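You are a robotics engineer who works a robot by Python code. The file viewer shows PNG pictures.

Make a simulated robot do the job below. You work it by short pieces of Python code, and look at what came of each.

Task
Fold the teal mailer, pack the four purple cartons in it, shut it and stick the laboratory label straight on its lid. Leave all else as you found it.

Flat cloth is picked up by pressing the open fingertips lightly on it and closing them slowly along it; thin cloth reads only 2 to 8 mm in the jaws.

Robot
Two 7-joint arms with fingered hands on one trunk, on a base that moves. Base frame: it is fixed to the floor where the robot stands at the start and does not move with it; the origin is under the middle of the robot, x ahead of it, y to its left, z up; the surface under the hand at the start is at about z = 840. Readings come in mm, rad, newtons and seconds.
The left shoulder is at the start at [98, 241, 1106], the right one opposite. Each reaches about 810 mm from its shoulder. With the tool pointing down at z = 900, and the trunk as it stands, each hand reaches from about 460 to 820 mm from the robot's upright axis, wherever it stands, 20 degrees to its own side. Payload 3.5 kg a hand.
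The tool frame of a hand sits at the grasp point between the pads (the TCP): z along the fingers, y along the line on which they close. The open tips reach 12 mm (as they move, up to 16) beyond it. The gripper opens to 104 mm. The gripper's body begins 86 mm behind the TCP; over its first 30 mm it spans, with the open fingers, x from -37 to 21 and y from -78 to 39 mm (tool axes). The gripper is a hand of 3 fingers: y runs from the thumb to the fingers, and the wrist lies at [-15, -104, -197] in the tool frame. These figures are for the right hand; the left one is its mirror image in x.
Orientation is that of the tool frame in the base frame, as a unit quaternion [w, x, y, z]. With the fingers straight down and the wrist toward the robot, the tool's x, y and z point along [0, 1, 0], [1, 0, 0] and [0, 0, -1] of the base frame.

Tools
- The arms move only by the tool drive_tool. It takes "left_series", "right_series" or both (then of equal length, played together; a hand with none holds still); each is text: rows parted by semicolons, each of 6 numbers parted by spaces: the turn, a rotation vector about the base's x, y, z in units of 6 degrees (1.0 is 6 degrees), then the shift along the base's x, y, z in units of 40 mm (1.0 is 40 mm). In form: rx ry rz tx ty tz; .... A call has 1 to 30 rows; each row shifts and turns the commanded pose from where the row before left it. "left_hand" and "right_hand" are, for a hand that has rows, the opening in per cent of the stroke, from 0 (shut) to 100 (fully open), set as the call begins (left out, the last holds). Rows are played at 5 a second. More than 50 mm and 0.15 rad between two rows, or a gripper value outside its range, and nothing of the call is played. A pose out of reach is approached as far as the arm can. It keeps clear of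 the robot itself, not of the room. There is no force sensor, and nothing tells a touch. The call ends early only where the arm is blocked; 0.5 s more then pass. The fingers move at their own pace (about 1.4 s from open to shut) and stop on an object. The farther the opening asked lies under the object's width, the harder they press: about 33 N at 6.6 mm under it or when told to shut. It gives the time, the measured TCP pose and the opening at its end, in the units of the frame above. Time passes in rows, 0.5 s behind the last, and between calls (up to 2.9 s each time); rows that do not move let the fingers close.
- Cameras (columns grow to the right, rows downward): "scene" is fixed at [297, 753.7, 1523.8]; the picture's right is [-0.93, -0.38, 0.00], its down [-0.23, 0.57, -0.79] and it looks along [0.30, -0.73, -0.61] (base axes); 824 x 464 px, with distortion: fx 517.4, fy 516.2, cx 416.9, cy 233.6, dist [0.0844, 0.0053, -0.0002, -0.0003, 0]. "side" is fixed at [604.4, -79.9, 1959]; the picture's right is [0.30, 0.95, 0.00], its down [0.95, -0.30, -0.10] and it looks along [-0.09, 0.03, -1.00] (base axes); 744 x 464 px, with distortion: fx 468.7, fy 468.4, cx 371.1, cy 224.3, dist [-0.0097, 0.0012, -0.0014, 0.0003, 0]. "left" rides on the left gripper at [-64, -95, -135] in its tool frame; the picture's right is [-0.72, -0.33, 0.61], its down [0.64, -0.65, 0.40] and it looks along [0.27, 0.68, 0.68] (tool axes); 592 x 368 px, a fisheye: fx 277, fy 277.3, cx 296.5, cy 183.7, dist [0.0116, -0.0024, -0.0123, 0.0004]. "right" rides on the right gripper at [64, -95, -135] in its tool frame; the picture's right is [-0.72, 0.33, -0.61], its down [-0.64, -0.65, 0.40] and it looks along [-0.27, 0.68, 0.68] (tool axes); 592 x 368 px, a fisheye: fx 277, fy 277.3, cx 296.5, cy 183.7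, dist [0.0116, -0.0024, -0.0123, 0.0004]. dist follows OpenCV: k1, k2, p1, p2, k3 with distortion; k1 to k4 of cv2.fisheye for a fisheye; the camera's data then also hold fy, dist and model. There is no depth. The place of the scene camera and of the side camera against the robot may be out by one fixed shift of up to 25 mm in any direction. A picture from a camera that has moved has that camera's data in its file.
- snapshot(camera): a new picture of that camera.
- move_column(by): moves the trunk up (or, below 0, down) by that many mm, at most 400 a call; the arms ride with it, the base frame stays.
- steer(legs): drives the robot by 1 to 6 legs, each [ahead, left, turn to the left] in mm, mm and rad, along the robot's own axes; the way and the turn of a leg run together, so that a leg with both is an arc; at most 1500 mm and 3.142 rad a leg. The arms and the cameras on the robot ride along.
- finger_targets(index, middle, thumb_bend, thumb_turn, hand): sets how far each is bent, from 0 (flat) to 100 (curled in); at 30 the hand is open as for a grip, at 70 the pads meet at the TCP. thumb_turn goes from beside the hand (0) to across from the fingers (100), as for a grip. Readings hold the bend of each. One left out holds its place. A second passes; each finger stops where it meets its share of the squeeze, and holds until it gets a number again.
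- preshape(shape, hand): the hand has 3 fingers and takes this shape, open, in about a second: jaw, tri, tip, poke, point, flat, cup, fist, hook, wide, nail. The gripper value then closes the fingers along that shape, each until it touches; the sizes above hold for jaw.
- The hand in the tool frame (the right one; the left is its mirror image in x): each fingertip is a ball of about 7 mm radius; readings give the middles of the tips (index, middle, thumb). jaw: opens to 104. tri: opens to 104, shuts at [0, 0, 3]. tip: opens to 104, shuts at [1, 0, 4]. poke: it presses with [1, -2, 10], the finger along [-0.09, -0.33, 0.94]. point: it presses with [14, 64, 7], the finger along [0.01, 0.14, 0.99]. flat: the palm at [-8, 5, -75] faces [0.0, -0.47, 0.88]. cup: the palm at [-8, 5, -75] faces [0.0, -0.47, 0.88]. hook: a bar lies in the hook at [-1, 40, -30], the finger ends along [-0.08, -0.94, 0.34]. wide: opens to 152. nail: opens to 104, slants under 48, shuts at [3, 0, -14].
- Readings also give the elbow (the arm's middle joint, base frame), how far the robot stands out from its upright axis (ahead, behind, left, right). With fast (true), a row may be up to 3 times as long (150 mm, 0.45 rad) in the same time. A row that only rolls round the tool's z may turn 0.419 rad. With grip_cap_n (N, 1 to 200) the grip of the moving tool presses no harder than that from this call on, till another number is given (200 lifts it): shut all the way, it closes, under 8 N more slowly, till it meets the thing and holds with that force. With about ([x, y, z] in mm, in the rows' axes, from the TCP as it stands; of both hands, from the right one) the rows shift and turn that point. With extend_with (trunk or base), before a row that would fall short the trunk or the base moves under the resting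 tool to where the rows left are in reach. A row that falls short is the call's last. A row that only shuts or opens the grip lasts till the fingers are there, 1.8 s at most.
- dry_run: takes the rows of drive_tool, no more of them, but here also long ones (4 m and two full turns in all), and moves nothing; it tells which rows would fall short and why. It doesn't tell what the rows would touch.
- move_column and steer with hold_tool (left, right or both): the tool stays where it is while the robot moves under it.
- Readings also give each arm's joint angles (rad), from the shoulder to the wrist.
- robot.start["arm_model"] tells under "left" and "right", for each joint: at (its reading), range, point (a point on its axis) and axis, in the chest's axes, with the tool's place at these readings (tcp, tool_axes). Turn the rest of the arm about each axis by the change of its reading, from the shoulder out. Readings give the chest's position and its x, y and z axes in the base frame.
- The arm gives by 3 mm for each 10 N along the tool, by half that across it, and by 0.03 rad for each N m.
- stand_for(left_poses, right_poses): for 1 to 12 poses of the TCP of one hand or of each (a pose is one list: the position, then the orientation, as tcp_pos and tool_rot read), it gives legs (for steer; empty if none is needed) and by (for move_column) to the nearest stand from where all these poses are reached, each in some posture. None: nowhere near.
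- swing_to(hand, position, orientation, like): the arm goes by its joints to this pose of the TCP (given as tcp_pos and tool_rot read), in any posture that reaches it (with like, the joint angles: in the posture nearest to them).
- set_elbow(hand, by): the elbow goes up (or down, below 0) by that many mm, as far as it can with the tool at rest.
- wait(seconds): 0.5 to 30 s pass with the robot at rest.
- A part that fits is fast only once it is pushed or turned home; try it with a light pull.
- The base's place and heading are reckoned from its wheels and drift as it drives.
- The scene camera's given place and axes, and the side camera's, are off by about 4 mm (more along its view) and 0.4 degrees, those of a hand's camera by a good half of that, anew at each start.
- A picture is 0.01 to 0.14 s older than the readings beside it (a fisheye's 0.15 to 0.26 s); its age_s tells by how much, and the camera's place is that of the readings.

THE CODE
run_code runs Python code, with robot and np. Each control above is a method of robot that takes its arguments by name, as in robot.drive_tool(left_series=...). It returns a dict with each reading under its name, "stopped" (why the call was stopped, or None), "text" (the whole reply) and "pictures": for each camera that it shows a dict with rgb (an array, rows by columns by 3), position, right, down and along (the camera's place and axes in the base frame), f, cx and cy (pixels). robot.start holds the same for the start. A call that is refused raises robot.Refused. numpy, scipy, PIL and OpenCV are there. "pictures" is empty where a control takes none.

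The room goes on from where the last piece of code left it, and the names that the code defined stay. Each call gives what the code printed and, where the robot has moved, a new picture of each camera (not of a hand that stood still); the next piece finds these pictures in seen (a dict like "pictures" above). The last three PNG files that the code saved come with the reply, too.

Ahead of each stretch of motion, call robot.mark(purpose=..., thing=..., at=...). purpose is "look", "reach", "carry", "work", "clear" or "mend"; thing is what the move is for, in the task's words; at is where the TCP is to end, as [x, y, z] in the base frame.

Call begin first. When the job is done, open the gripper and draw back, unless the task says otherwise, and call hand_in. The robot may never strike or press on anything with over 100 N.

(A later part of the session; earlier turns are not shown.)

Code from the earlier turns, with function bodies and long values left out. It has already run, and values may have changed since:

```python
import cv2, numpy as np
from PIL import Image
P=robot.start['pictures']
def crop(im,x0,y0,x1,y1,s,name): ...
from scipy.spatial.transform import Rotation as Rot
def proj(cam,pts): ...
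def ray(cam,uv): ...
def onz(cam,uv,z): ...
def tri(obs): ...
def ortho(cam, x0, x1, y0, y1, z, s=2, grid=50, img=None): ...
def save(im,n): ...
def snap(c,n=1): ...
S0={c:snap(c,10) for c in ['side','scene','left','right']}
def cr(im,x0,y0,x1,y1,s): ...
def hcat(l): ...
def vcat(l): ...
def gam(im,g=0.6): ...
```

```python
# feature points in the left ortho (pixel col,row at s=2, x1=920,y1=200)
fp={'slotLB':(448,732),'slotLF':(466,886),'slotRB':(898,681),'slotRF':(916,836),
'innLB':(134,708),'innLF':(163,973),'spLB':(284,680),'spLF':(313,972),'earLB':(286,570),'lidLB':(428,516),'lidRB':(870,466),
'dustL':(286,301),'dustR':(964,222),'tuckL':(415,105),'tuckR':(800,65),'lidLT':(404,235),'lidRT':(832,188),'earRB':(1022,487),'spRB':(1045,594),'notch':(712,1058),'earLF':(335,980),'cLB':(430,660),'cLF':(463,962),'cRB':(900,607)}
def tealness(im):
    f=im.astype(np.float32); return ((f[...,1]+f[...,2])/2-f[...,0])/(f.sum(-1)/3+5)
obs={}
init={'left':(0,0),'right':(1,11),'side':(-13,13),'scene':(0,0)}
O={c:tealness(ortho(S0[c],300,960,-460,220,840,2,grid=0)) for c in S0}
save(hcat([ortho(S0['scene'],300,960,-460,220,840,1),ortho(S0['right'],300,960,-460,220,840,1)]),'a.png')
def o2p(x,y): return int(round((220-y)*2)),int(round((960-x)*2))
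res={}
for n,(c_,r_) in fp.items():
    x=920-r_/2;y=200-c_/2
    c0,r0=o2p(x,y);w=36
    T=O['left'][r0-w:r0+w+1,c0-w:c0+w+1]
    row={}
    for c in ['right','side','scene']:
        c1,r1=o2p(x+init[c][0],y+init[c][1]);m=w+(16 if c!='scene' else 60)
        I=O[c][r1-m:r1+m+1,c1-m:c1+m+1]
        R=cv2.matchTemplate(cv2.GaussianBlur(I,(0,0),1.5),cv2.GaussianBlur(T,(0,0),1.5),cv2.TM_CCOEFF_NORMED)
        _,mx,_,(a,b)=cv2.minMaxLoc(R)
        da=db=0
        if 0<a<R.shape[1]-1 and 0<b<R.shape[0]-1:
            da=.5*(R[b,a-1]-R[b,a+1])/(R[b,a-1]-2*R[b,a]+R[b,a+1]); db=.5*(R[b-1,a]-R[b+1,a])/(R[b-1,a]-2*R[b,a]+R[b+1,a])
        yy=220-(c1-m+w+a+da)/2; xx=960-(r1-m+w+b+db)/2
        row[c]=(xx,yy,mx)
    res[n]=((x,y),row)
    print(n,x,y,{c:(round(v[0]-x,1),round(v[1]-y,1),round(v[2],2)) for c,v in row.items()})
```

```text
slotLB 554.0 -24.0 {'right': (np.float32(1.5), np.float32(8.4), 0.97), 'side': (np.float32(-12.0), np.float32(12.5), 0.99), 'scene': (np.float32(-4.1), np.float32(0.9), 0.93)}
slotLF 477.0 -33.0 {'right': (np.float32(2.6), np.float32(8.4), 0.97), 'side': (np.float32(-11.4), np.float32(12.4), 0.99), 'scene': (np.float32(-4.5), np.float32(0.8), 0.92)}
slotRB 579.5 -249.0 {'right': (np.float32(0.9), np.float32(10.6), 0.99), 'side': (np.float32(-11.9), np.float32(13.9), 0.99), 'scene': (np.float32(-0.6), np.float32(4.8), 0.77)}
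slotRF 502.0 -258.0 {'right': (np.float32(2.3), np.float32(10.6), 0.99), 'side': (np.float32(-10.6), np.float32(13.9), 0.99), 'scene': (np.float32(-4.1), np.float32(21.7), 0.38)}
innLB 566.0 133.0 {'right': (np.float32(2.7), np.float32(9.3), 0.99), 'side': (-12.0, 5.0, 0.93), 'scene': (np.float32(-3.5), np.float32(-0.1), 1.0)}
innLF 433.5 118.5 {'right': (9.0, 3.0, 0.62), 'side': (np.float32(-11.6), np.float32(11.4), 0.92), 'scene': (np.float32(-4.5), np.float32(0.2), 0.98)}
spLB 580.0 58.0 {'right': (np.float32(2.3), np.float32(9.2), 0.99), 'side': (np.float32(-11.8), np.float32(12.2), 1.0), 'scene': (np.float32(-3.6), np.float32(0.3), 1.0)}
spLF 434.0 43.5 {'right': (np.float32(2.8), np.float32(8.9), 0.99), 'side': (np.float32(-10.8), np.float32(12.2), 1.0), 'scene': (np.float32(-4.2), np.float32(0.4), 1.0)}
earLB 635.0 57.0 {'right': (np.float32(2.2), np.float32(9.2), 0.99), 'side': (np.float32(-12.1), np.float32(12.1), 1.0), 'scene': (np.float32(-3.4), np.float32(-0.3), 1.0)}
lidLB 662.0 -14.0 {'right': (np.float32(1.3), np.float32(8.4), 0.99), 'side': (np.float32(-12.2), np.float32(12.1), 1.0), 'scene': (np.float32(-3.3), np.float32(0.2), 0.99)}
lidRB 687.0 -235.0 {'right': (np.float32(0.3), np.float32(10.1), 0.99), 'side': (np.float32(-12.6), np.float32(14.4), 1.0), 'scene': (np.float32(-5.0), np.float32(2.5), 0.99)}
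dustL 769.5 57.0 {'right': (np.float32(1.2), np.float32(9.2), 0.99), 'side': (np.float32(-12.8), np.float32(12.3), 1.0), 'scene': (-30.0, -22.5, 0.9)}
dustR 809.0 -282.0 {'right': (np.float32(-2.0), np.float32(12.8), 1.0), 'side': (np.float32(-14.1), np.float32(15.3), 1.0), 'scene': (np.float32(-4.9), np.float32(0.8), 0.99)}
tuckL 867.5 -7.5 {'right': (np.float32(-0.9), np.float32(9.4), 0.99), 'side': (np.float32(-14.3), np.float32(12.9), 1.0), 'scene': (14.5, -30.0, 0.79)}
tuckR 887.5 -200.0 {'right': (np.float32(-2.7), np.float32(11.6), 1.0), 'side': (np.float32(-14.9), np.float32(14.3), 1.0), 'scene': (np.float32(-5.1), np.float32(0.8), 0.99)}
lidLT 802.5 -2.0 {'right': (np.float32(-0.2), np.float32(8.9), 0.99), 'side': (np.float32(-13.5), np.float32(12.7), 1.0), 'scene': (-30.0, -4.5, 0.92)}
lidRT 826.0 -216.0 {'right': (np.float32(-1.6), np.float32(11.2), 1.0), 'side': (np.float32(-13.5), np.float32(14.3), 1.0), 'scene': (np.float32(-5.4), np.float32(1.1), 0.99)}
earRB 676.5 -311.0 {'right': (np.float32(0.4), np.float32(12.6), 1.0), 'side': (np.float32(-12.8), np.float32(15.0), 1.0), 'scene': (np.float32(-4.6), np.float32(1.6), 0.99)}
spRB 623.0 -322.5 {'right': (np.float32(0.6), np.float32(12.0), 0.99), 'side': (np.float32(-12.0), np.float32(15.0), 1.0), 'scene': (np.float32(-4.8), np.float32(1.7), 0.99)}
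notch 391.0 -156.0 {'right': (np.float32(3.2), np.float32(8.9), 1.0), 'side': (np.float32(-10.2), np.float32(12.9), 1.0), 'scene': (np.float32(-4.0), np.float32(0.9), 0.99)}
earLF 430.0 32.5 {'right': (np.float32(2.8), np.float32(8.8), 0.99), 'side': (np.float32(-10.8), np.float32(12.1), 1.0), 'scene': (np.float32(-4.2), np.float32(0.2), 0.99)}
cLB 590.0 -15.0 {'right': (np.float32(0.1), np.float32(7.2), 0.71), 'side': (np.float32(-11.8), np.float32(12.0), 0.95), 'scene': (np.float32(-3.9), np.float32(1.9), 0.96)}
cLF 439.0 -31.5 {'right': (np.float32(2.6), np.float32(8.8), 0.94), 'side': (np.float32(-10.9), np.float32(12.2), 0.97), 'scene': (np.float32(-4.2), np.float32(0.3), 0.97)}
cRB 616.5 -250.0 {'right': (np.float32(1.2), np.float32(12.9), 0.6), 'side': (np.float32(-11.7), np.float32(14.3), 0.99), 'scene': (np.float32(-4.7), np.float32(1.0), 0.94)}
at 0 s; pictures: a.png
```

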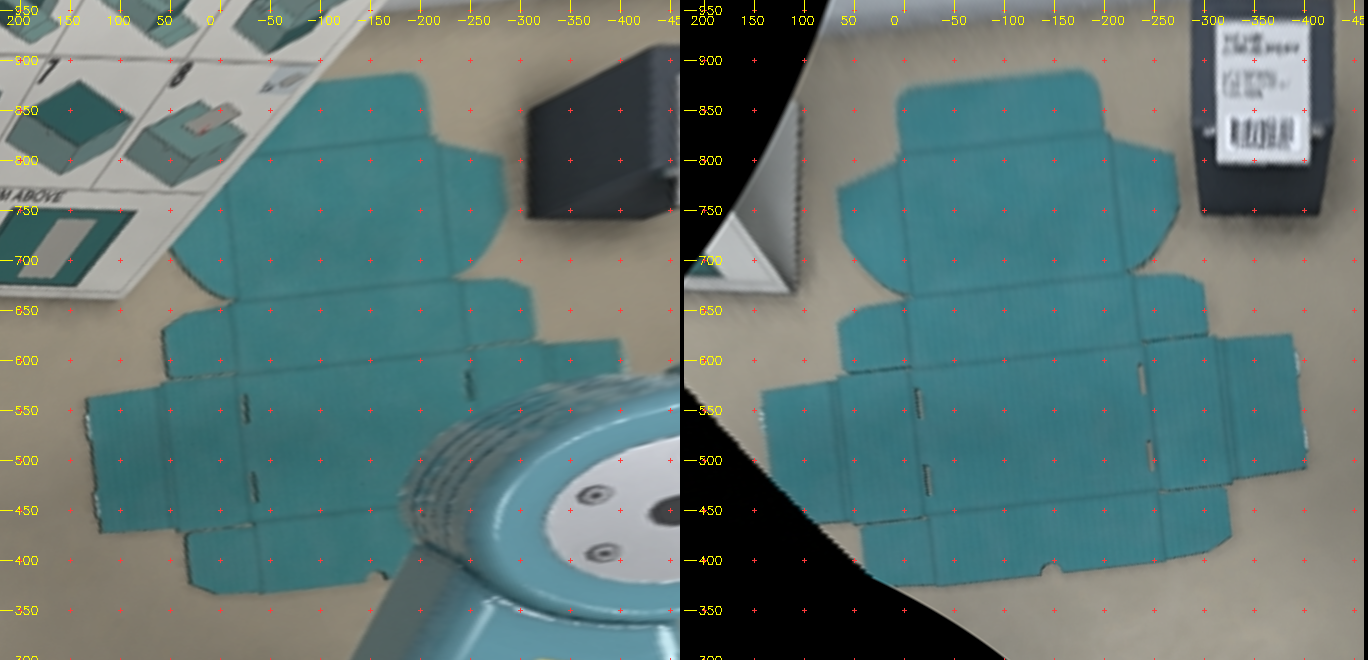

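```python
def q2R(q): return Rot.from_quat([q[1],q[2],q[3],q[0]]).as_matrix()
def R2q(R):
    q=Rot.from_matrix(R).as_quat(); return [q[3],q[0],q[1],q[2]]
def tips(st,h): return np.array(st[h+'_tcp_pos'])+np.array(st[h+'_fingertips'])@q2R(st[h+'_tool_rot']).T
st=robot.start
def ov(cam,pts,box,s,rad=None,g=0.7):
    im=gam(cr(cam['rgb'],*box,s),g).copy()
    for p in pts:
        uv=proj(cam,p); c=(int((uv[0]-box[0]+.5)*s),int((uv[1]-box[1]+.5)*s))
        cv2.drawMarker(im,c,(255,0,0),cv2.MARKER_CROSS,8,1)
        if rad: cv2.circle(im,c,int(rad*cam['f']/np.linalg.norm(p-cam['position'])*s),(255,0,0),1)
    return im
tl=tips(st,'left');tr=tips(st,'right')
save(vcat([hcat([ov(S0['right'],tr,(285,125,385,215),6,7),ov(S0['right'],tr,(220,260,320,350),6,7)]),hcat([ov(S0['left'],tl,(215,125,315,215),6,7),ov(S0['left'],tl,(280,265,380,355),6,7)])]),'a.png')
save(hcat([ov(S0['scene'],tl,(370,30,490,110),7,7),ov(S0['scene'],tr,(545,0,645,80),7,7)]),'b.png')
save(hcat([ov(S0['side'],tl,(420,160,500,265),8,7),ov(S0['side'],tr,(110,150,190,255),8,7)]),'c.png')
print(tl,tr)
```

```text
[[ 623.80813924   50.58297395 1213.9       ]
 [ 623.38425273   67.4823917  1212.4       ]
 [ 506.00020038   56.11646657 1215.1       ]] [[ 442.99188623 -404.91901633 1127.5       ]
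 [ 445.61577055 -421.81532454 1126.8       ]
 [ 326.30034202 -410.98395736 1128.7       ]]
at 0 s; pictures: a.png, b.png, c.png
```

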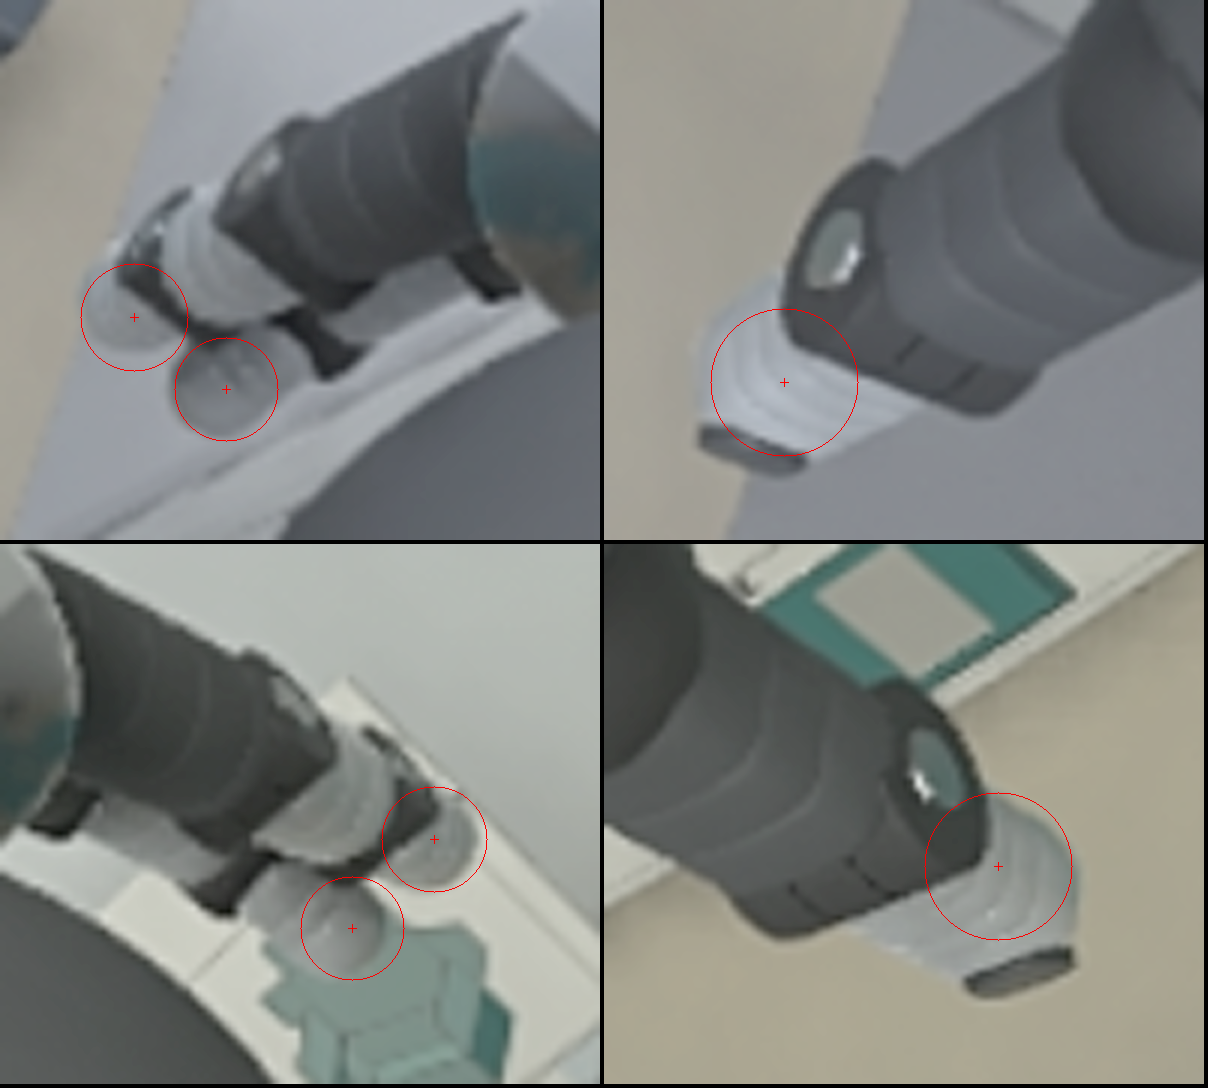

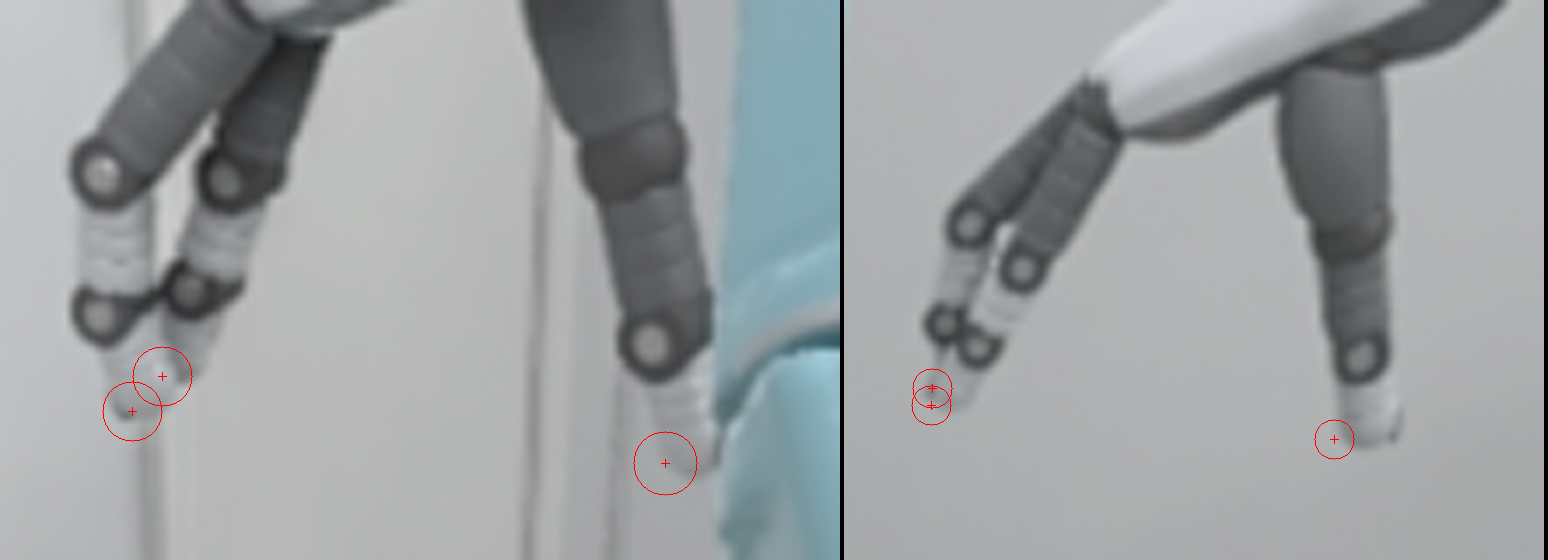

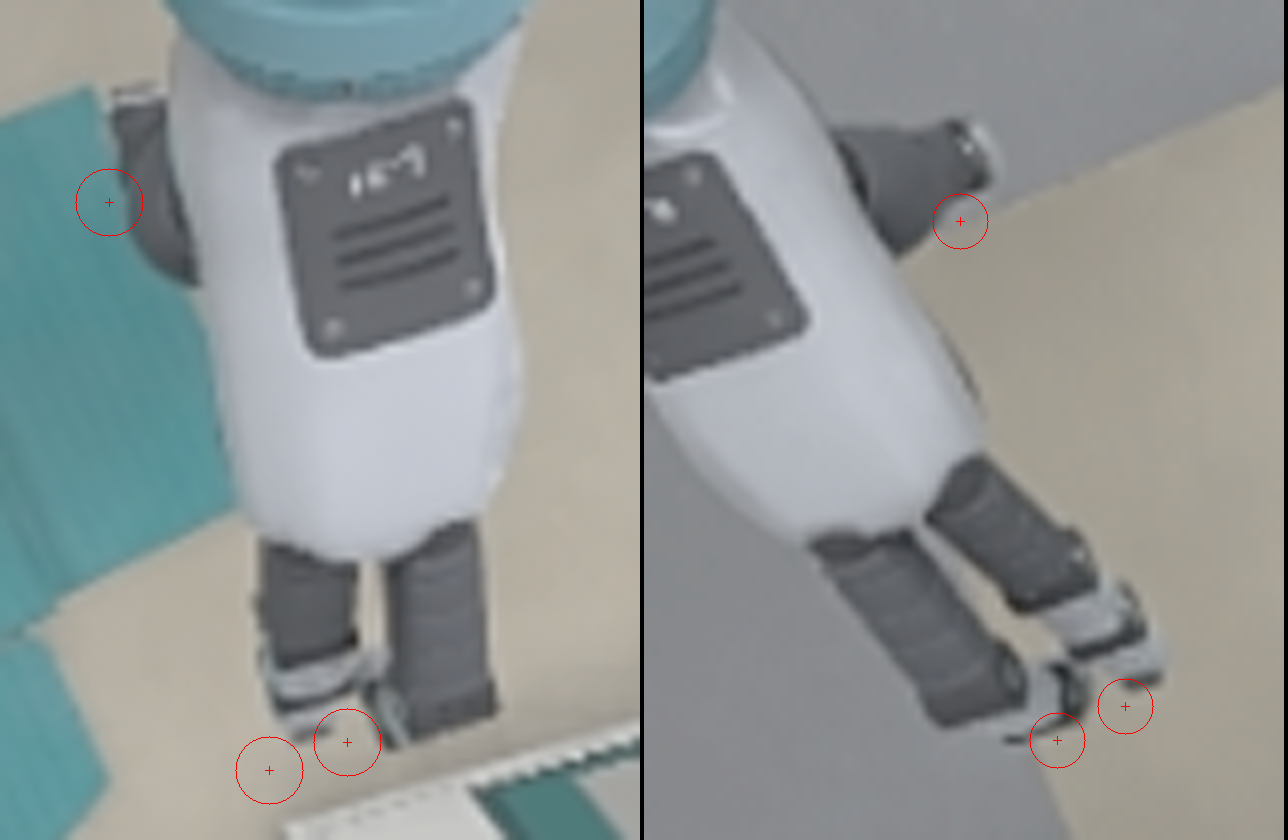

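```python
for c in ['left','right']: print(S0[c]['position'],S0[c]['along'],P[c]['position'])
from scipy.optimize import least_squares
def adj(cam,p):
    c=dict(cam); R=Rot.from_rotvec(p[3:6]).as_matrix()
    c['position']=cam['position']+p[:3]
    for k in ['right','down','along']: c[k]=R@cam[k]
    return c
cams=['left','right','side','scene']
names=[n for n in res if n not in('cLB','cRB')]
OB=[]
for i,n in enumerate(names):
    (x,y),row=res[n]
    OB.append((i,'left',proj(S0['left'],np.array([x,y,840.]))))
    for c,v in row.items():
        if v[2]>=0.965 : OB.append((i,c,proj(S0[c],np.array([v[0],v[1],840.]))))
FT=[('right',tr[0],(306.2,175.3),1),('right',tr[1],(321.5,188.7),1),('right',tr[2],(247.5,323.7),2),
('left',tl[0],(285.8,173),1),('left',tl[1],(270,187.5),1),('left',tl[2],(346.3,320.3),2),
('scene',tl[1],(389.5,85.2),.8),('scene',tl[0],(395.2,80.2),1),('scene',tl[2],(467.8,93.5),.8),('scene',tr[0],(559.9,54.9),.8),('scene',tr[2],(619.4,59.5),.8),
('side',tl[0],(457.6,247.6),1),('side',tl[2],(437,173.9),1.2),('side',tr[0],(171.3,232),1),('side',tr[2],(150.9,168.9),1.2)]
def f(p):
    C={c:adj(S0[c],p[6*i:6*i+6]) for i,c in enumerate(cams)}
    z=p[24]; XY=p[25:].reshape(-1,2); r=[]
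    for i,c,uv in OB: r+=list((proj(C[c],np.array([*XY[i],z]))-uv)/0.3)
    for c,X,uv,s in FT: r+=list((proj(C[c],X)-uv)/s)
    for i,c in enumerate(cams):
        r+=list(p[6*i:6*i+3]/(2 if i<2 else 12)); r+=list(p[6*i+3:6*i+6]/np.radians(.25 if i<2 else .4))
    return np.array(r)
p0=np.concatenate([np.zeros(24),[842],np.array([res[n][0] for n in names]).ravel()])
sol=least_squares(f,p0,x_scale='jac')
p=sol.x; cov=np.linalg.inv(sol.jac.T@sol.jac); sd=np.sqrt(np.diag(cov))
for i,c in enumerate(cams): print(c,p[6*i:6*i+3].round(1),np.degrees(p[6*i+3:6*i+6]).round(2))
print('z',p[24],sd[24],'cost',sol.cost,len(sol.fun))
for n,xy in zip(names,p[25:].reshape(-1,2)): print(n,xy.round(1))
print(sd[25:27])
print(sol.fun[2*len(OB):2*len(OB)+2*len(FT)].round(1))
```

```text
[ 468.9   -7.6 1352.6] [ 0.6835  0.2677 -0.6791] [ 468.9   -7.6 1352.6]
[ 291.2 -345.  1265.6] [ 0.6835 -0.2682 -0.6789] [ 291.2 -345.  1265.6]
left [ 2.7  0.2 -4.1] [ 0.34  0.23 -0.02]
right [-0.6 -0.2  0.4] [-0.22  0.02 -0.11]
side [ 11.5 -11.1  -8.6] [ 0.14  0.07 -0.1 ]
scene [  7.6  -9.2 -10.5] [-0.11 -0.02 -0.01]
z 843.1946787719928 1.1263471271602394 cost 22.349319375766058 208
slotLB [553.1 -20.7]
slotLF [477.5 -29.5]
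slotRB [ 577.9 -241.6]
slotRF [ 502.2 -250.4]
innLB [565.4 134.1]
innLF [434.4 120. ]
spLB [579.1  60.3]
spLF [435.2  46.1]
earLB [633.2  59.1]
lidLB [659.7 -10.9]
lidRB [ 683.6 -227.8]
dustL [765.5  59.1]
dustR [ 802.6 -273.2]
tuckL [860.9  -4.3]
tuckR [ 879.7 -193.1]
lidLT [797.4   1. ]
lidRT [ 819.7 -208.9]
earRB [ 673.1 -301.8]
spRB [ 620.6 -313.3]
notch [ 393.  -150.5]
earLF [431.2  35.2]
cLF [440.1 -27.9]
[0.81335841 0.71690093]
[-0.4  0.9 -0.3 -0.5  0.5 -1.2 -0.8 -0.7  1.1  0.1 -0.7  0.3  0.7  0.4
 -0.8  0.3  0.2 -0.7  0.6  0.7 -0.6  1.  -0.1 -0.3  0.1  1.6 -0.5 -1.4
 -0.8  0.5]
at 0 s; pictures: none, as the robot has not moved
```

```python
CAL={c:p[6*i:6*i+6].copy() for i,c in enumerate(cams)}
Rt0={h:q2R(st[h+'_tool_rot']) for h in ['left','right']}
CALT={h:np.concatenate([Rt0[h].T@CAL[h][:3],Rt0[h].T@CAL[h][3:]]) for h in ['left','right']}
CAMT={h:np.stack([Rt0[h].T@S0[h][k] for k in ['right','down','along']],1) for h in ['left','right']}
def fix(c,cam):
    if c in('side','scene'): return adj(cam,CAL[c])
    Rc=np.stack([cam[k] for k in ['right','down','along']],1); Rt=Rc@np.linalg.inv(CAMT[c])
    return adj(cam,np.concatenate([Rt@CALT[c][:3],Rt@CALT[c][3:]]))
def look(c,n=4): return fix(c,snap(c,n))
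F0={c:fix(c,S0[c]) for c in S0}
class Fr:
    def __init__(s,x,y,yaw,z=840.):
        s.o=np.array([x,y,z]); s.yaw=yaw; s.R=Rot.from_euler('z',yaw,degrees=True).as_matrix()
    def w(s,p): return np.asarray(p,float)@s.R.T+s.o
    def l(s,p): return (np.asarray(p,float)-s.o)@s.R
B=Fr(527.7,-135.5,6.5)
def orthoB(cam,B,u0,u1,v0,v1,h,s=2,grid=20,lab=40):
    us=u1-np.arange(int((u1-u0)*s))/s; vs=v1-np.arange(int((v1-v0)*s))/s
    X,Y=np.meshgrid(us,vs,indexing='ij')
    uv=proj(cam,B.w(np.stack([X,Y,np.full_like(X,h)],-1))).astype(np.float32)
    im=np.ascontiguousarray(cv2.remap(cam['rgb'],uv[...,0],uv[...,1],cv2.INTER_CUBIC))
    if grid:
        for x in range(int(np.ceil(u0/grid)*grid),int(u1),grid):
            r=int((u1-x)*s)
            if x%lab==0: cv2.putText(im,str(x),(2,r+4),0,0.4,(255,255,0),1)
            for y in range(int(np.ceil(v0/grid)*grid),int(v1),grid):
                c=int((v1-y)*s);cv2.circle(im,(c,r),1,(255,60,60),-1)
        for y in range(int(np.ceil(v0/grid)*grid),int(v1),grid):
            c=int((v1-y)*s)
            if y%lab==0: cv2.putText(im,str(y),(c-12,12),0,0.4,(255,255,0),1)
    return im
save(orthoB(F0['left'],B,-160,370,-290,290,3,2.5),'a.png')
save(orthoB(F0['right'],B,-160,370,-290,290,3,2.5),'b.png')
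save(orthoB(F0['side'],B,-380,480,-400,800,3,1.2,50,100),'c.png')
```

```text
at 0 s; pictures: a.png, b.png, c.png
```

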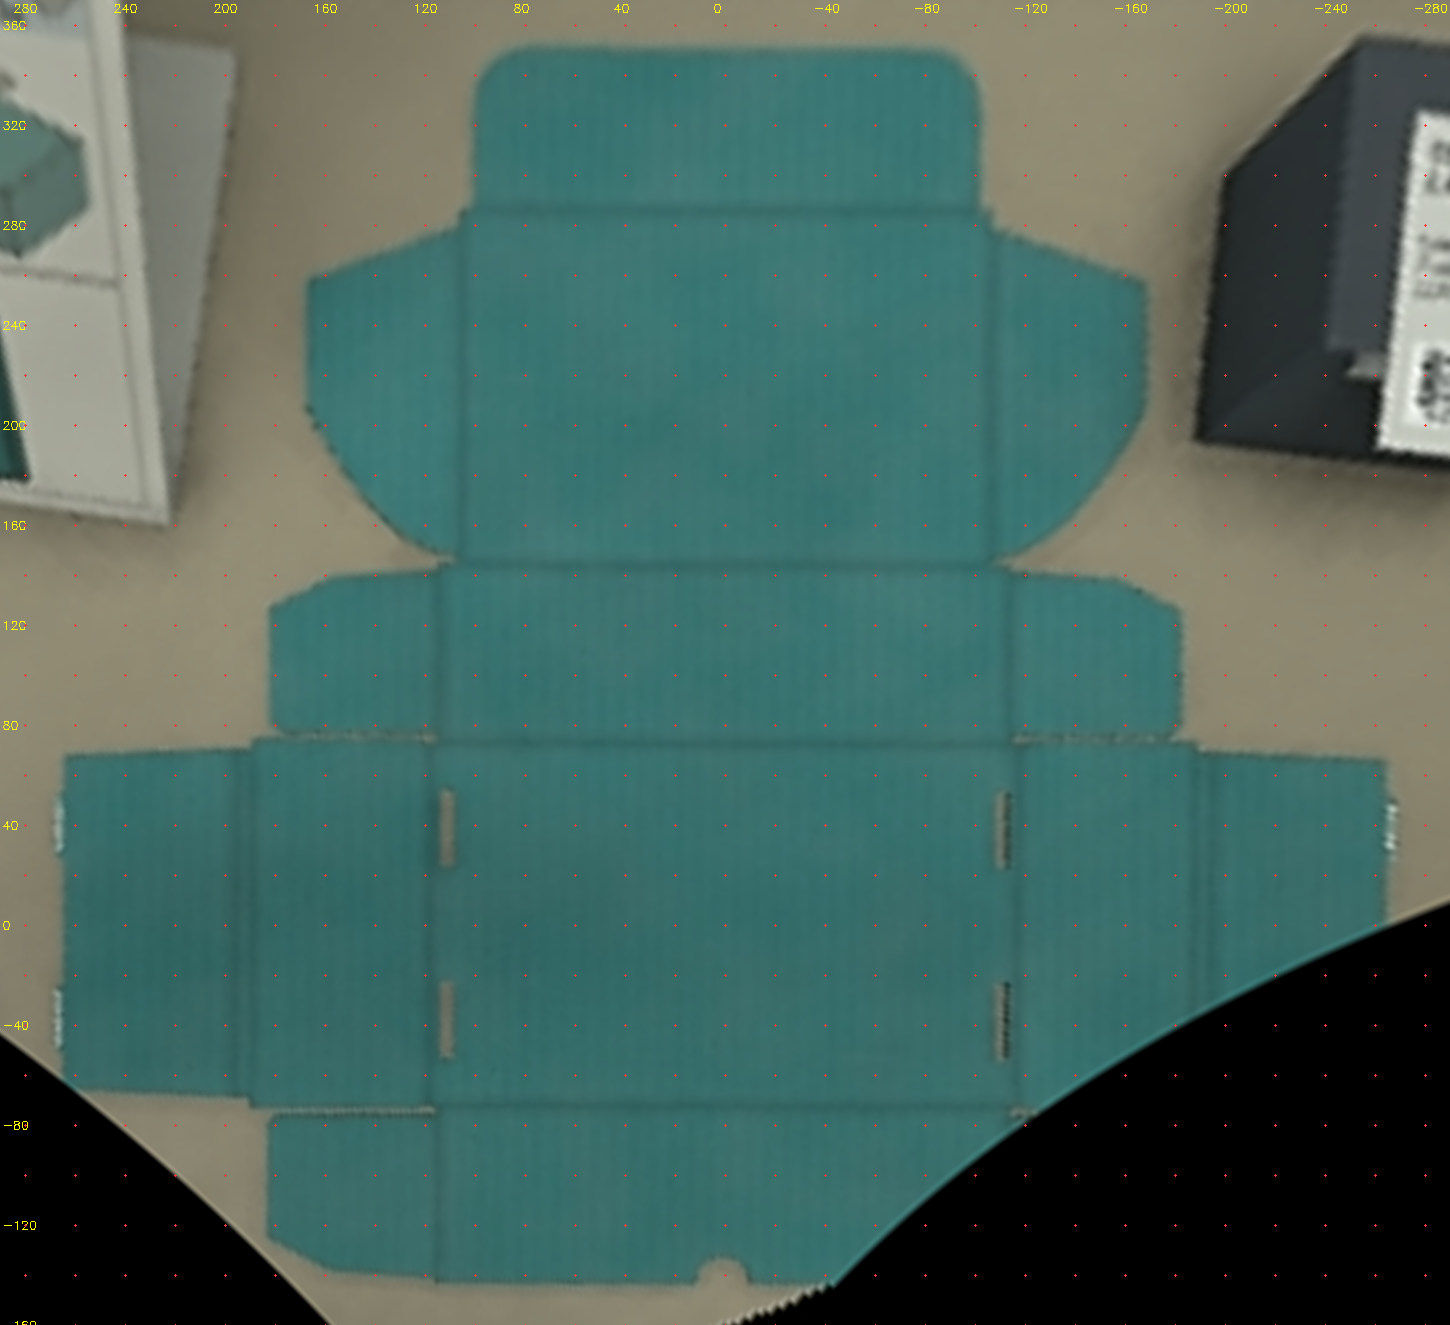

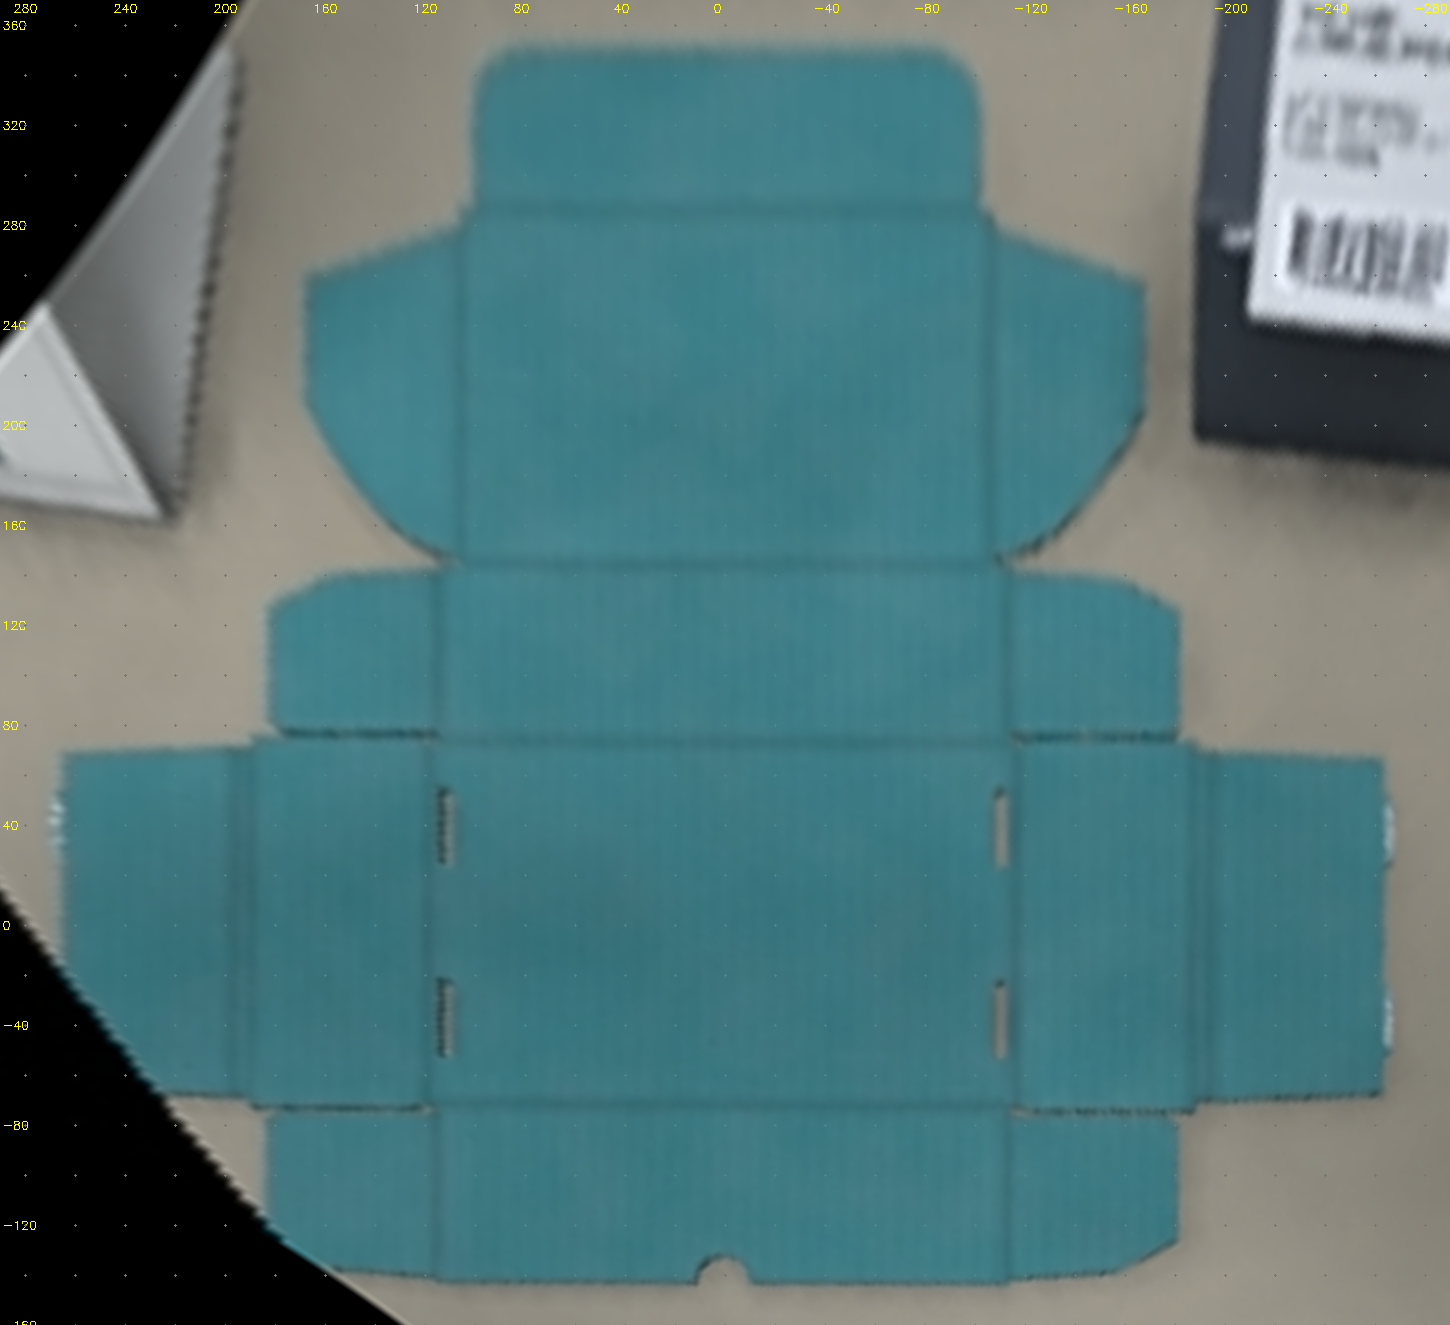

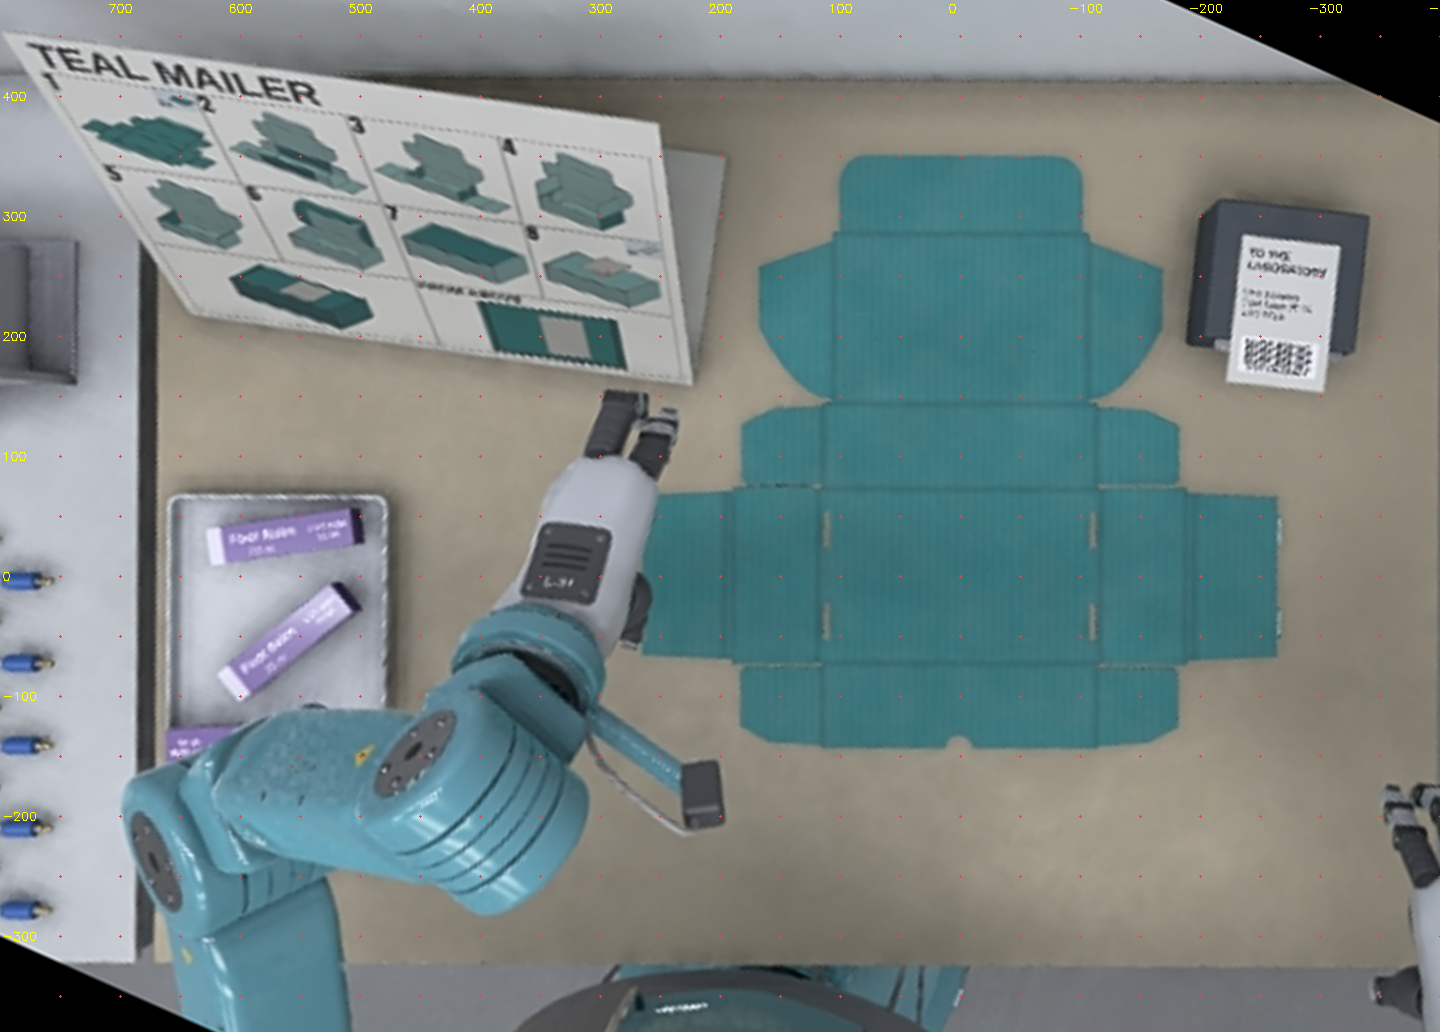

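```python
AM=robot.start['arm_model']
def rv(a): return Rot.from_rotvec(a).as_matrix()
def fk(h,q,full=False):
    m=AM[h]; R=np.eye(3); t=np.zeros(3); pts=[];axs=[]
    for i in range(7):
        a=np.array(m['axis'][i]);a=a/np.linalg.norm(a); p_=np.array(m['point'][i])
        pts.append(R@p_+t); axs.append(R@a)
        d=q[i]-m['at'][i];K=np.array([[0,-a[2],a[1]],[a[2],0,-a[0]],[-a[1],a[0],0]])
        Ri=np.eye(3)+np.sin(d)*K+(1-np.cos(d))*K@K; t=R@(p_-Ri@p_)+t; R=R@Ri
    P_=R@np.array(m['tcp'])+t; Rt=R@np.array(m['tool_axes']).T
    return (P_,Rt,np.array(pts),np.array(axs)) if full else (P_,Rt)
def chest(st): return np.array(st['chest position']),np.array(st['chest axes']).T
def ik(h,pos,R,q0,ch,it=60):
    c,Rc=ch; pc=Rc.T@(np.array(pos)-c); Rt=Rc.T@R
    rg=np.array(AM[h]['range']); mid=rg.mean(1); hw=(rg[:,1]-rg[:,0])/2; q=np.array(q0,float)
    for k in range(it):
        P_,Rq,pts,axs=fk(h,q,True)
        e=np.concatenate([(pc-P_)/200,Rot.from_matrix(Rt@Rq.T).as_rotvec()])
        J=np.vstack([np.cross(axs,P_-pts).T/200,axs.T])
        x=(q-mid)/hw; W=np.diag(1/(1+20*np.abs(x)**10))
        Jp=W@J.T@np.linalg.inv(J@W@J.T+1e-3*np.eye(6))
        dq=Jp@e+(np.eye(7)-Jp@J)@(-0.15*x**5)*(k<it-8)
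        n=np.abs(dq).max()
        if n>.3:dq*=.3/n
        q=np.clip(q+dq,rg[:,0],rg[:,1])
    P_,Rq,pts,_=fk(h,q,True)
    return q,np.linalg.norm(pc-P_),np.degrees(np.linalg.norm(Rot.from_matrix(Rt@Rq.T).as_rotvec())),pts@Rc.T+c
RD=np.array([[0,1,0],[1,0,0],[0,0,-1.]]).T
def Rz(a): return Rot.from_euler('z',a,degrees=True).as_matrix()
def Rx(a): return Rot.from_euler('x',a,degrees=True).as_matrix()
def Ry(a): return Rot.from_euler('y',a,degrees=True).as_matrix()
def ori(yaw=0,tilt=0,lean=0):
    # box-frame orientation. yaw: heading of tool y (0=+u, 90=+v); tilt>0: tool z swings toward heading; lean>0: wrist leans to the right of heading
    return Rz(yaw)@Rx(lean)@Ry(-tilt)@RD
print(ori(0,30).round(2),ori(0,0,20).round(2))
for h in ['left','right']:
    P_,Rq,pts,axs=fk(h,st[h+'_joint angles'],True); c,Rc=chest(st)
    print(h,(pts@Rc.T+c).round(0),((pts-P_)@Rq).round(0)[-3:],(axs@Rq).round(2)[-1])
import inspect
print([a for a in dir(robot) if not a.startswith('_')])
r=robot.dry_run(right_series='0 0 0 0 6 -7')
print(r.keys(),r['text'])
```

```text
[[ 0.    0.87  0.5 ]
 [ 1.    0.    0.  ]
 [ 0.    0.5  -0.87]] [[ 0.    1.    0.  ]
 [ 0.94  0.    0.34]
 [ 0.34  0.   -0.94]]
left [[  98.  173. 1106.]
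 [  98.  240. 1106.]
 [ 183.  252. 1136.]
 [ 378.  256. 1221.]
 [ 423.  204. 1285.]
 [ 461.   71. 1414.]
 [ 494.   72. 1370.]] [[ 148. -142.  -68.]
 [  15. -104. -197.]
 [  15.  -71. -153.]] [-0.  -0.6 -0.8]
right [[  98. -174. 1106.]
 [  98. -241. 1106.]
 [  98. -332. 1109.]
 [ 115. -542. 1136.]
 [ 175. -522. 1205.]
 [ 282. -426. 1328.]
 [ 315. -426. 1284.]] [[-111. -211.  -74.]
 [ -15. -104. -197.]
 [ -15.  -71. -153.]] [0.  0.6 0.8]
['Refused', 'start']
dict_keys(['stopped', 'text', 'right hand would fall short', 'right fingertips at the last pose, as now bent (base frame)', 'pictures']) right hand would fall short: row 1 (row 1: joint 4 at its end (1 is at the shoulder); short by 227.0 mm and 0.0 rad; the last pose is in reach with the trunk moved by 50.0 mm; with extend_with the robot looks for a place from which the rows are in reach)
right fingertips at the last pose, as now bent (base frame): [[443.0, -165.0, 848.0], [444.0, -182.0, 847.0], [326.0, -171.0, 849.0]]
at 0 s; pictures: scene, side
```

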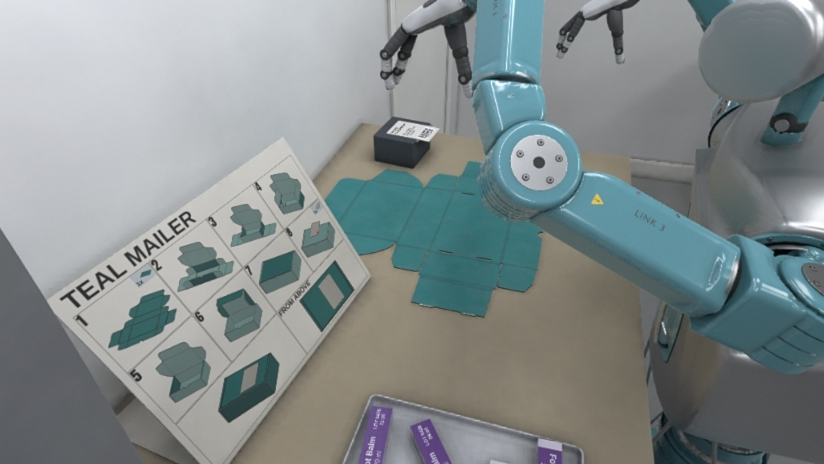

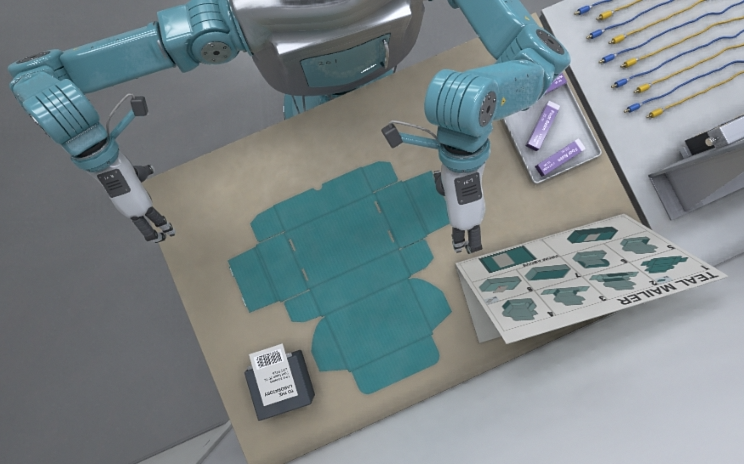

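```python
def chest_for(u,v,dyaw,dz):
    o=B.w([u,v,0]);o[2]=0;Rr=Rz(B.yaw+dyaw)
    return o+Rr@np.array([79.5,0,1110.8+dz]),Rr@np.array(st['chest axes']).T
def aboutv(p,R,ang,u0):
    Q=Ry(-ang); c=np.array([u0,0,2]); return c+Q@(np.array(p)-c),Q@R
KP=[('right','fw0',(-130,-50,5),ori(0,15)),('right','fw0y',(-130,-50,5),ori(35,15)),('right','fw1',(-20,-50,55),ori(0,15)),('left','hold',(0,70,8),ori(-90)),('left','hold45',(0,70,8),ori(-50)),
('right','df0',(185,-140,5),ori(50,20)),('right','df60',*aboutv((185,-140,5),ori(70,45),60,72)),('right','df110',*aboutv((185,-140,5),ori(70,60),110,72)),
('right','s0',(0,-250,5),ori(90,15)),('right','s1',(0,-110,140),ori(90)),('right','s2',(0,-114,30),ori(90)),
('left','s0',(0,250,5),ori(-90,15)),('left','s1',(0,110,140),ori(-90)),('left','s2',(0,114,30),ori(-90)),
('right','lab',(178,-250,80),ori(0,70)),('left','c1',(-150,560,25),ori(0)),('left','c2',(40,560,25),ori(0)),('left','cp',(10,-50,25),ori(-90))]
Q0={'left':[0.6,0.7,0,1.6,-1,-1,0],'right':[0.6,0.7,0,1.6,1,-1,0]}
def bestik(h,p,R,ch,seeds=None):
    best=None;rg=np.array(AM[h]['range'])
    for q0 in seeds or [Q0[h],st[h+'_joint angles']]:
        q,e,a,pts=ik(h,p,R,q0,ch,40); mg=np.minimum(q-rg[:,0],rg[:,1]-q)
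        sc=mg.min()-e/10-a/5
        if best is None or sc>best[0]: best=(sc,q,e,a,mg.argmin()+1,pts)
    return best
import time;t0=time.time()
print([k[0][0]+k[1] for k in KP])
for stand in [(-509,194,-6.5,0),(-509,194,-6.5,150),(-600,30,0,0),(-600,30,0,100),(-540,30,0,100),(-540,30,0,200)]:
    ch=chest_for(*stand)
    print(stand,' '.join('%s:%.2f(j%d)'%(n,*(lambda b:(b[0],b[4]))(bestik(h,B.w(p_),B.R@R,ch))) for h,n,p_,R in KP))
print(time.time()-t0)
```

```text
['rfw0', 'rfw0y', 'rfw1', 'lhold', 'lhold45', 'rdf0', 'rdf60', 'rdf110', 'rs0', 'rs1', 'rs2', 'ls0', 'ls1', 'ls2', 'rlab', 'lc1', 'lc2', 'lcp']
(-509, 194, -6.5, 0) fw0:-10.11(j4) fw0y:0.00(j4) fw1:0.14(j4) hold:0.55(j2) hold45:0.59(j2) df0:0.18(j4) df60:-0.19(j4) df110:-11.98(j6) s0:0.20(j6) s1:0.45(j6) s2:0.54(j6) s0:0.69(j6) s1:0.65(j6) s2:0.68(j6) lab:1.15(j2) c1:-4.73(j4) c2:0.49(j4) cp:0.19(j2)
(-509, 194, -6.5, 150) fw0:0.22(j4) fw0y:0.36(j4) fw1:0.38(j4) hold:0.46(j2) hold45:0.51(j2) df0:-4.15(j4) df60:-5.44(j7) df110:-13.69(j6) s0:-2.92(j4) s1:0.56(j6) s2:0.62(j6) s0:0.82(j6) s1:0.66(j2) s2:0.57(j2) lab:0.42(j4) c1:0.17(j4) c2:0.70(j4) cp:-1.80(j2)
(-600, 30, 0, 0) fw0:0.18(j4) fw0y:0.17(j4) fw1:0.31(j6) hold:0.61(j6) hold45:0.68(j6) df0:-3.19(j4) df60:-0.11(j4) df110:-8.37(j6) s0:0.43(j6) s1:0.52(j6) s2:0.59(j6) s0:0.51(j6) s1:0.54(j6) s2:0.59(j6) lab:0.59(j2) c1:0.66(j4) c2:0.73(j6) cp:0.28(j2)
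(-600, 30, 0, 100) fw0:0.37(j4) fw0y:0.37(j4) fw1:0.56(j2) hold:0.52(j2) hold45:0.62(j2) df0:-5.27(j4) df60:-3.19(j4) df110:-13.09(j6) s0:0.01(j4) s1:0.59(j6) s2:0.64(j6) s0:0.53(j6) s1:0.59(j6) s2:0.62(j6) lab:0.65(j2) c1:0.77(j4) c2:0.82(j4) cp:-0.19(j2)
(-540, 30, 0, 100) fw0:0.22(j4) fw0y:0.19(j4) fw1:0.42(j4) hold:0.68(j6) hold45:0.72(j2) df0:0.48(j4) df60:0.22(j7) df110:-10.80(j6) s0:0.54(j6) s1:0.63(j6) s2:0.68(j6) s0:0.61(j6) s1:0.63(j6) s2:0.65(j6) lab:0.64(j2) c1:0.62(j4) c2:0.88(j6) cp:0.41(j2)
(-540, 30, 0, 200) fw0:0.54(j4) fw0y:0.51(j4) fw1:0.55(j2) hold:0.55(j2) hold45:0.65(j2) df0:-4.10(j4) df60:-4.09(j7) df110:-16.42(j6) s0:0.44(j4) s1:0.68(j6) s2:0.80(j6) s0:0.64(j6) s1:0.65(j6) s2:0.67(j2) lab:0.39(j4) c1:0.85(j4) c2:0.91(j4) cp:0.29(j2)
3.9059407711029053
at 0 s; pictures: none, as the robot has not moved
```

```python
def tcp_from(ptool,p,R): return np.array(p,float)-R@np.array(ptool,float)
fingR=np.array([0,59,3.])
KP2=[]
for ang,yaw,tilt,v in [(0,-125,-50,-150),(0,-110,-45,-150),(30,-110,-70,-120),(60,-90,-80,-95),(90,-90,-80,-95),(115,-90,-80,-95)]:
    R=ori(yaw,tilt); p_=tcp_from(fingR,(180,v,-5 if ang else 7),R)
    KP2.append(('right','l%d'%ang,*aboutv(p_,R,ang,72)))
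for stand in [(-540,30,0,100),(-540,30,0,60),(-520,30,0,100),(-540,0,0,100)]:
    ch=chest_for(*stand)
    print(stand,' '.join('%s:%.2f(j%d)'%(n,*(lambda b:(b[0],b[4]))(bestik(h,B.w(p_),B.R@R,ch))) for h,n,p_,R in KP2))
ch=chest_for(-540,30,0,100)
for h,n,p_,R in KP2+KP:
    b=bestik(h,B.w(p_),B.R@R,ch); print(h,n,b[1].round(2),'elbow',B.l(b[5][3]).round(0))
```

```text
(-540, 30, 0, 100) l0:-0.53(j4) l0:-1.84(j4) l30:0.56(j2) l60:0.67(j2) l90:0.76(j2) l115:0.41(j2)
(-540, 30, 0, 60) l0:-0.02(j4) l0:-1.37(j4) l30:0.58(j2) l60:0.70(j2) l90:0.69(j4) l115:0.44(j2)
(-520, 30, 0, 100) l0:0.36(j2) l0:-0.25(j4) l30:0.57(j2) l60:0.68(j2) l90:0.74(j4) l115:0.41(j2)
(-540, 0, 0, 100) l0:-0.85(j4) l0:-2.10(j2) l30:0.52(j2) l60:0.63(j2) l90:0.80(j4) l115:0.39(j2)
right l0 [ 1.53 -0.06  0.08  0.16  0.09 -1.32  2.2 ] elbow [-143. -196.  316.]
right l0 [ 1.47 -0.06 -0.06  0.31  0.16 -1.45  2.  ] elbow [-147. -190.  298.]
right l30 [ 0.77  0.16 -0.1   1.44  0.71 -1.25  1.87] elbow [-260. -256.  128.]
right l60 [ 0.57  0.27 -0.1   1.62  1.1  -1.01  1.15] elbow [-314. -287.  102.]
right l90 [ 0.29  0.35 -0.17  1.7   1.72 -0.56  0.25] elbow [-392. -311.   85.]
right l115 [ 0.23  0.01  0.17  1.44  2.01 -1.04 -0.64] elbow [-408. -218.   65.]
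right fw0 [ 0.27  0.37 -0.95  2.29 -0.5  -1.5   0.95] elbow [-410. -297.   78.]
right fw0y [ 0.26  0.62 -0.74  2.32  0.16 -1.02  0.42] elbow [-408. -370.  111.]
right fw1 [ 0.45  0.12 -0.63  2.1  -0.31 -1.47  0.61] elbow [-350. -229.   78.]
left hold [ 1.03  0.28 -0.84  1.32  1.25 -1.33 -0.9 ] elbow [-213.  335.  178.]
left hold45 [ 0.84  0.32 -0.78  1.67  0.7  -1.24 -0.06] elbow [-254.  345.  140.]
right df0 [ 1.18  0.21 -0.39  0.51  1.39 -0.92 -1.28] elbow [-182. -264.  219.]
right df60 [ 1.    0.17  0.28  0.55  1.71 -1.62 -2.78] elbow [-214. -270.  175.]
right df110 [ 0.96  0.2   0.24  0.48  1.73 -2.01 -3.  ] elbow [-223. -278.  167.]
right s0 [ 0.97  0.72 -0.68  1.03  1.85 -1.47 -1.6 ] elbow [-262. -397.  208.]
right s1 [ 1.37  0.66 -1.02  1.54  1.69 -1.38 -0.82] elbow [-204. -377.  277.]
right s2 [ 1.09  0.58 -0.89  1.42  1.5  -1.33 -1.  ] elbow [-227. -357.  210.]
left s0 [ 0.93  0.65 -0.65  1.18  1.76 -1.39 -1.45] elbow [-261.  440.  191.]
left s1 [ 1.36  0.51 -1.    1.52  1.58 -1.38 -0.71] elbow [-185.  397.  266.]
left s2 [ 1.06  0.42 -0.84  1.41  1.36 -1.36 -0.91] elbow [-215.  373.  192.]
right lab [ 0.55  0.24 -0.18  1.2   0.47  0.38 -0.2 ] elbow [-319. -277.   97.]
left c1 [-0.15  0.66  0.72  1.9   0.99 -1.3  -0.32] elbow [-503.  470.  147.]
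left c2 [ 0.65  0.82 -0.01  1.24  0.91 -1.13 -0.26] elbow [-330.  491.  192.]
left cp [ 1.23  0.   -1.05  1.03  1.28 -1.18 -0.81] elbow [-178.  247.  218.]
at 0 s; pictures: none, as the robot has not moved
```

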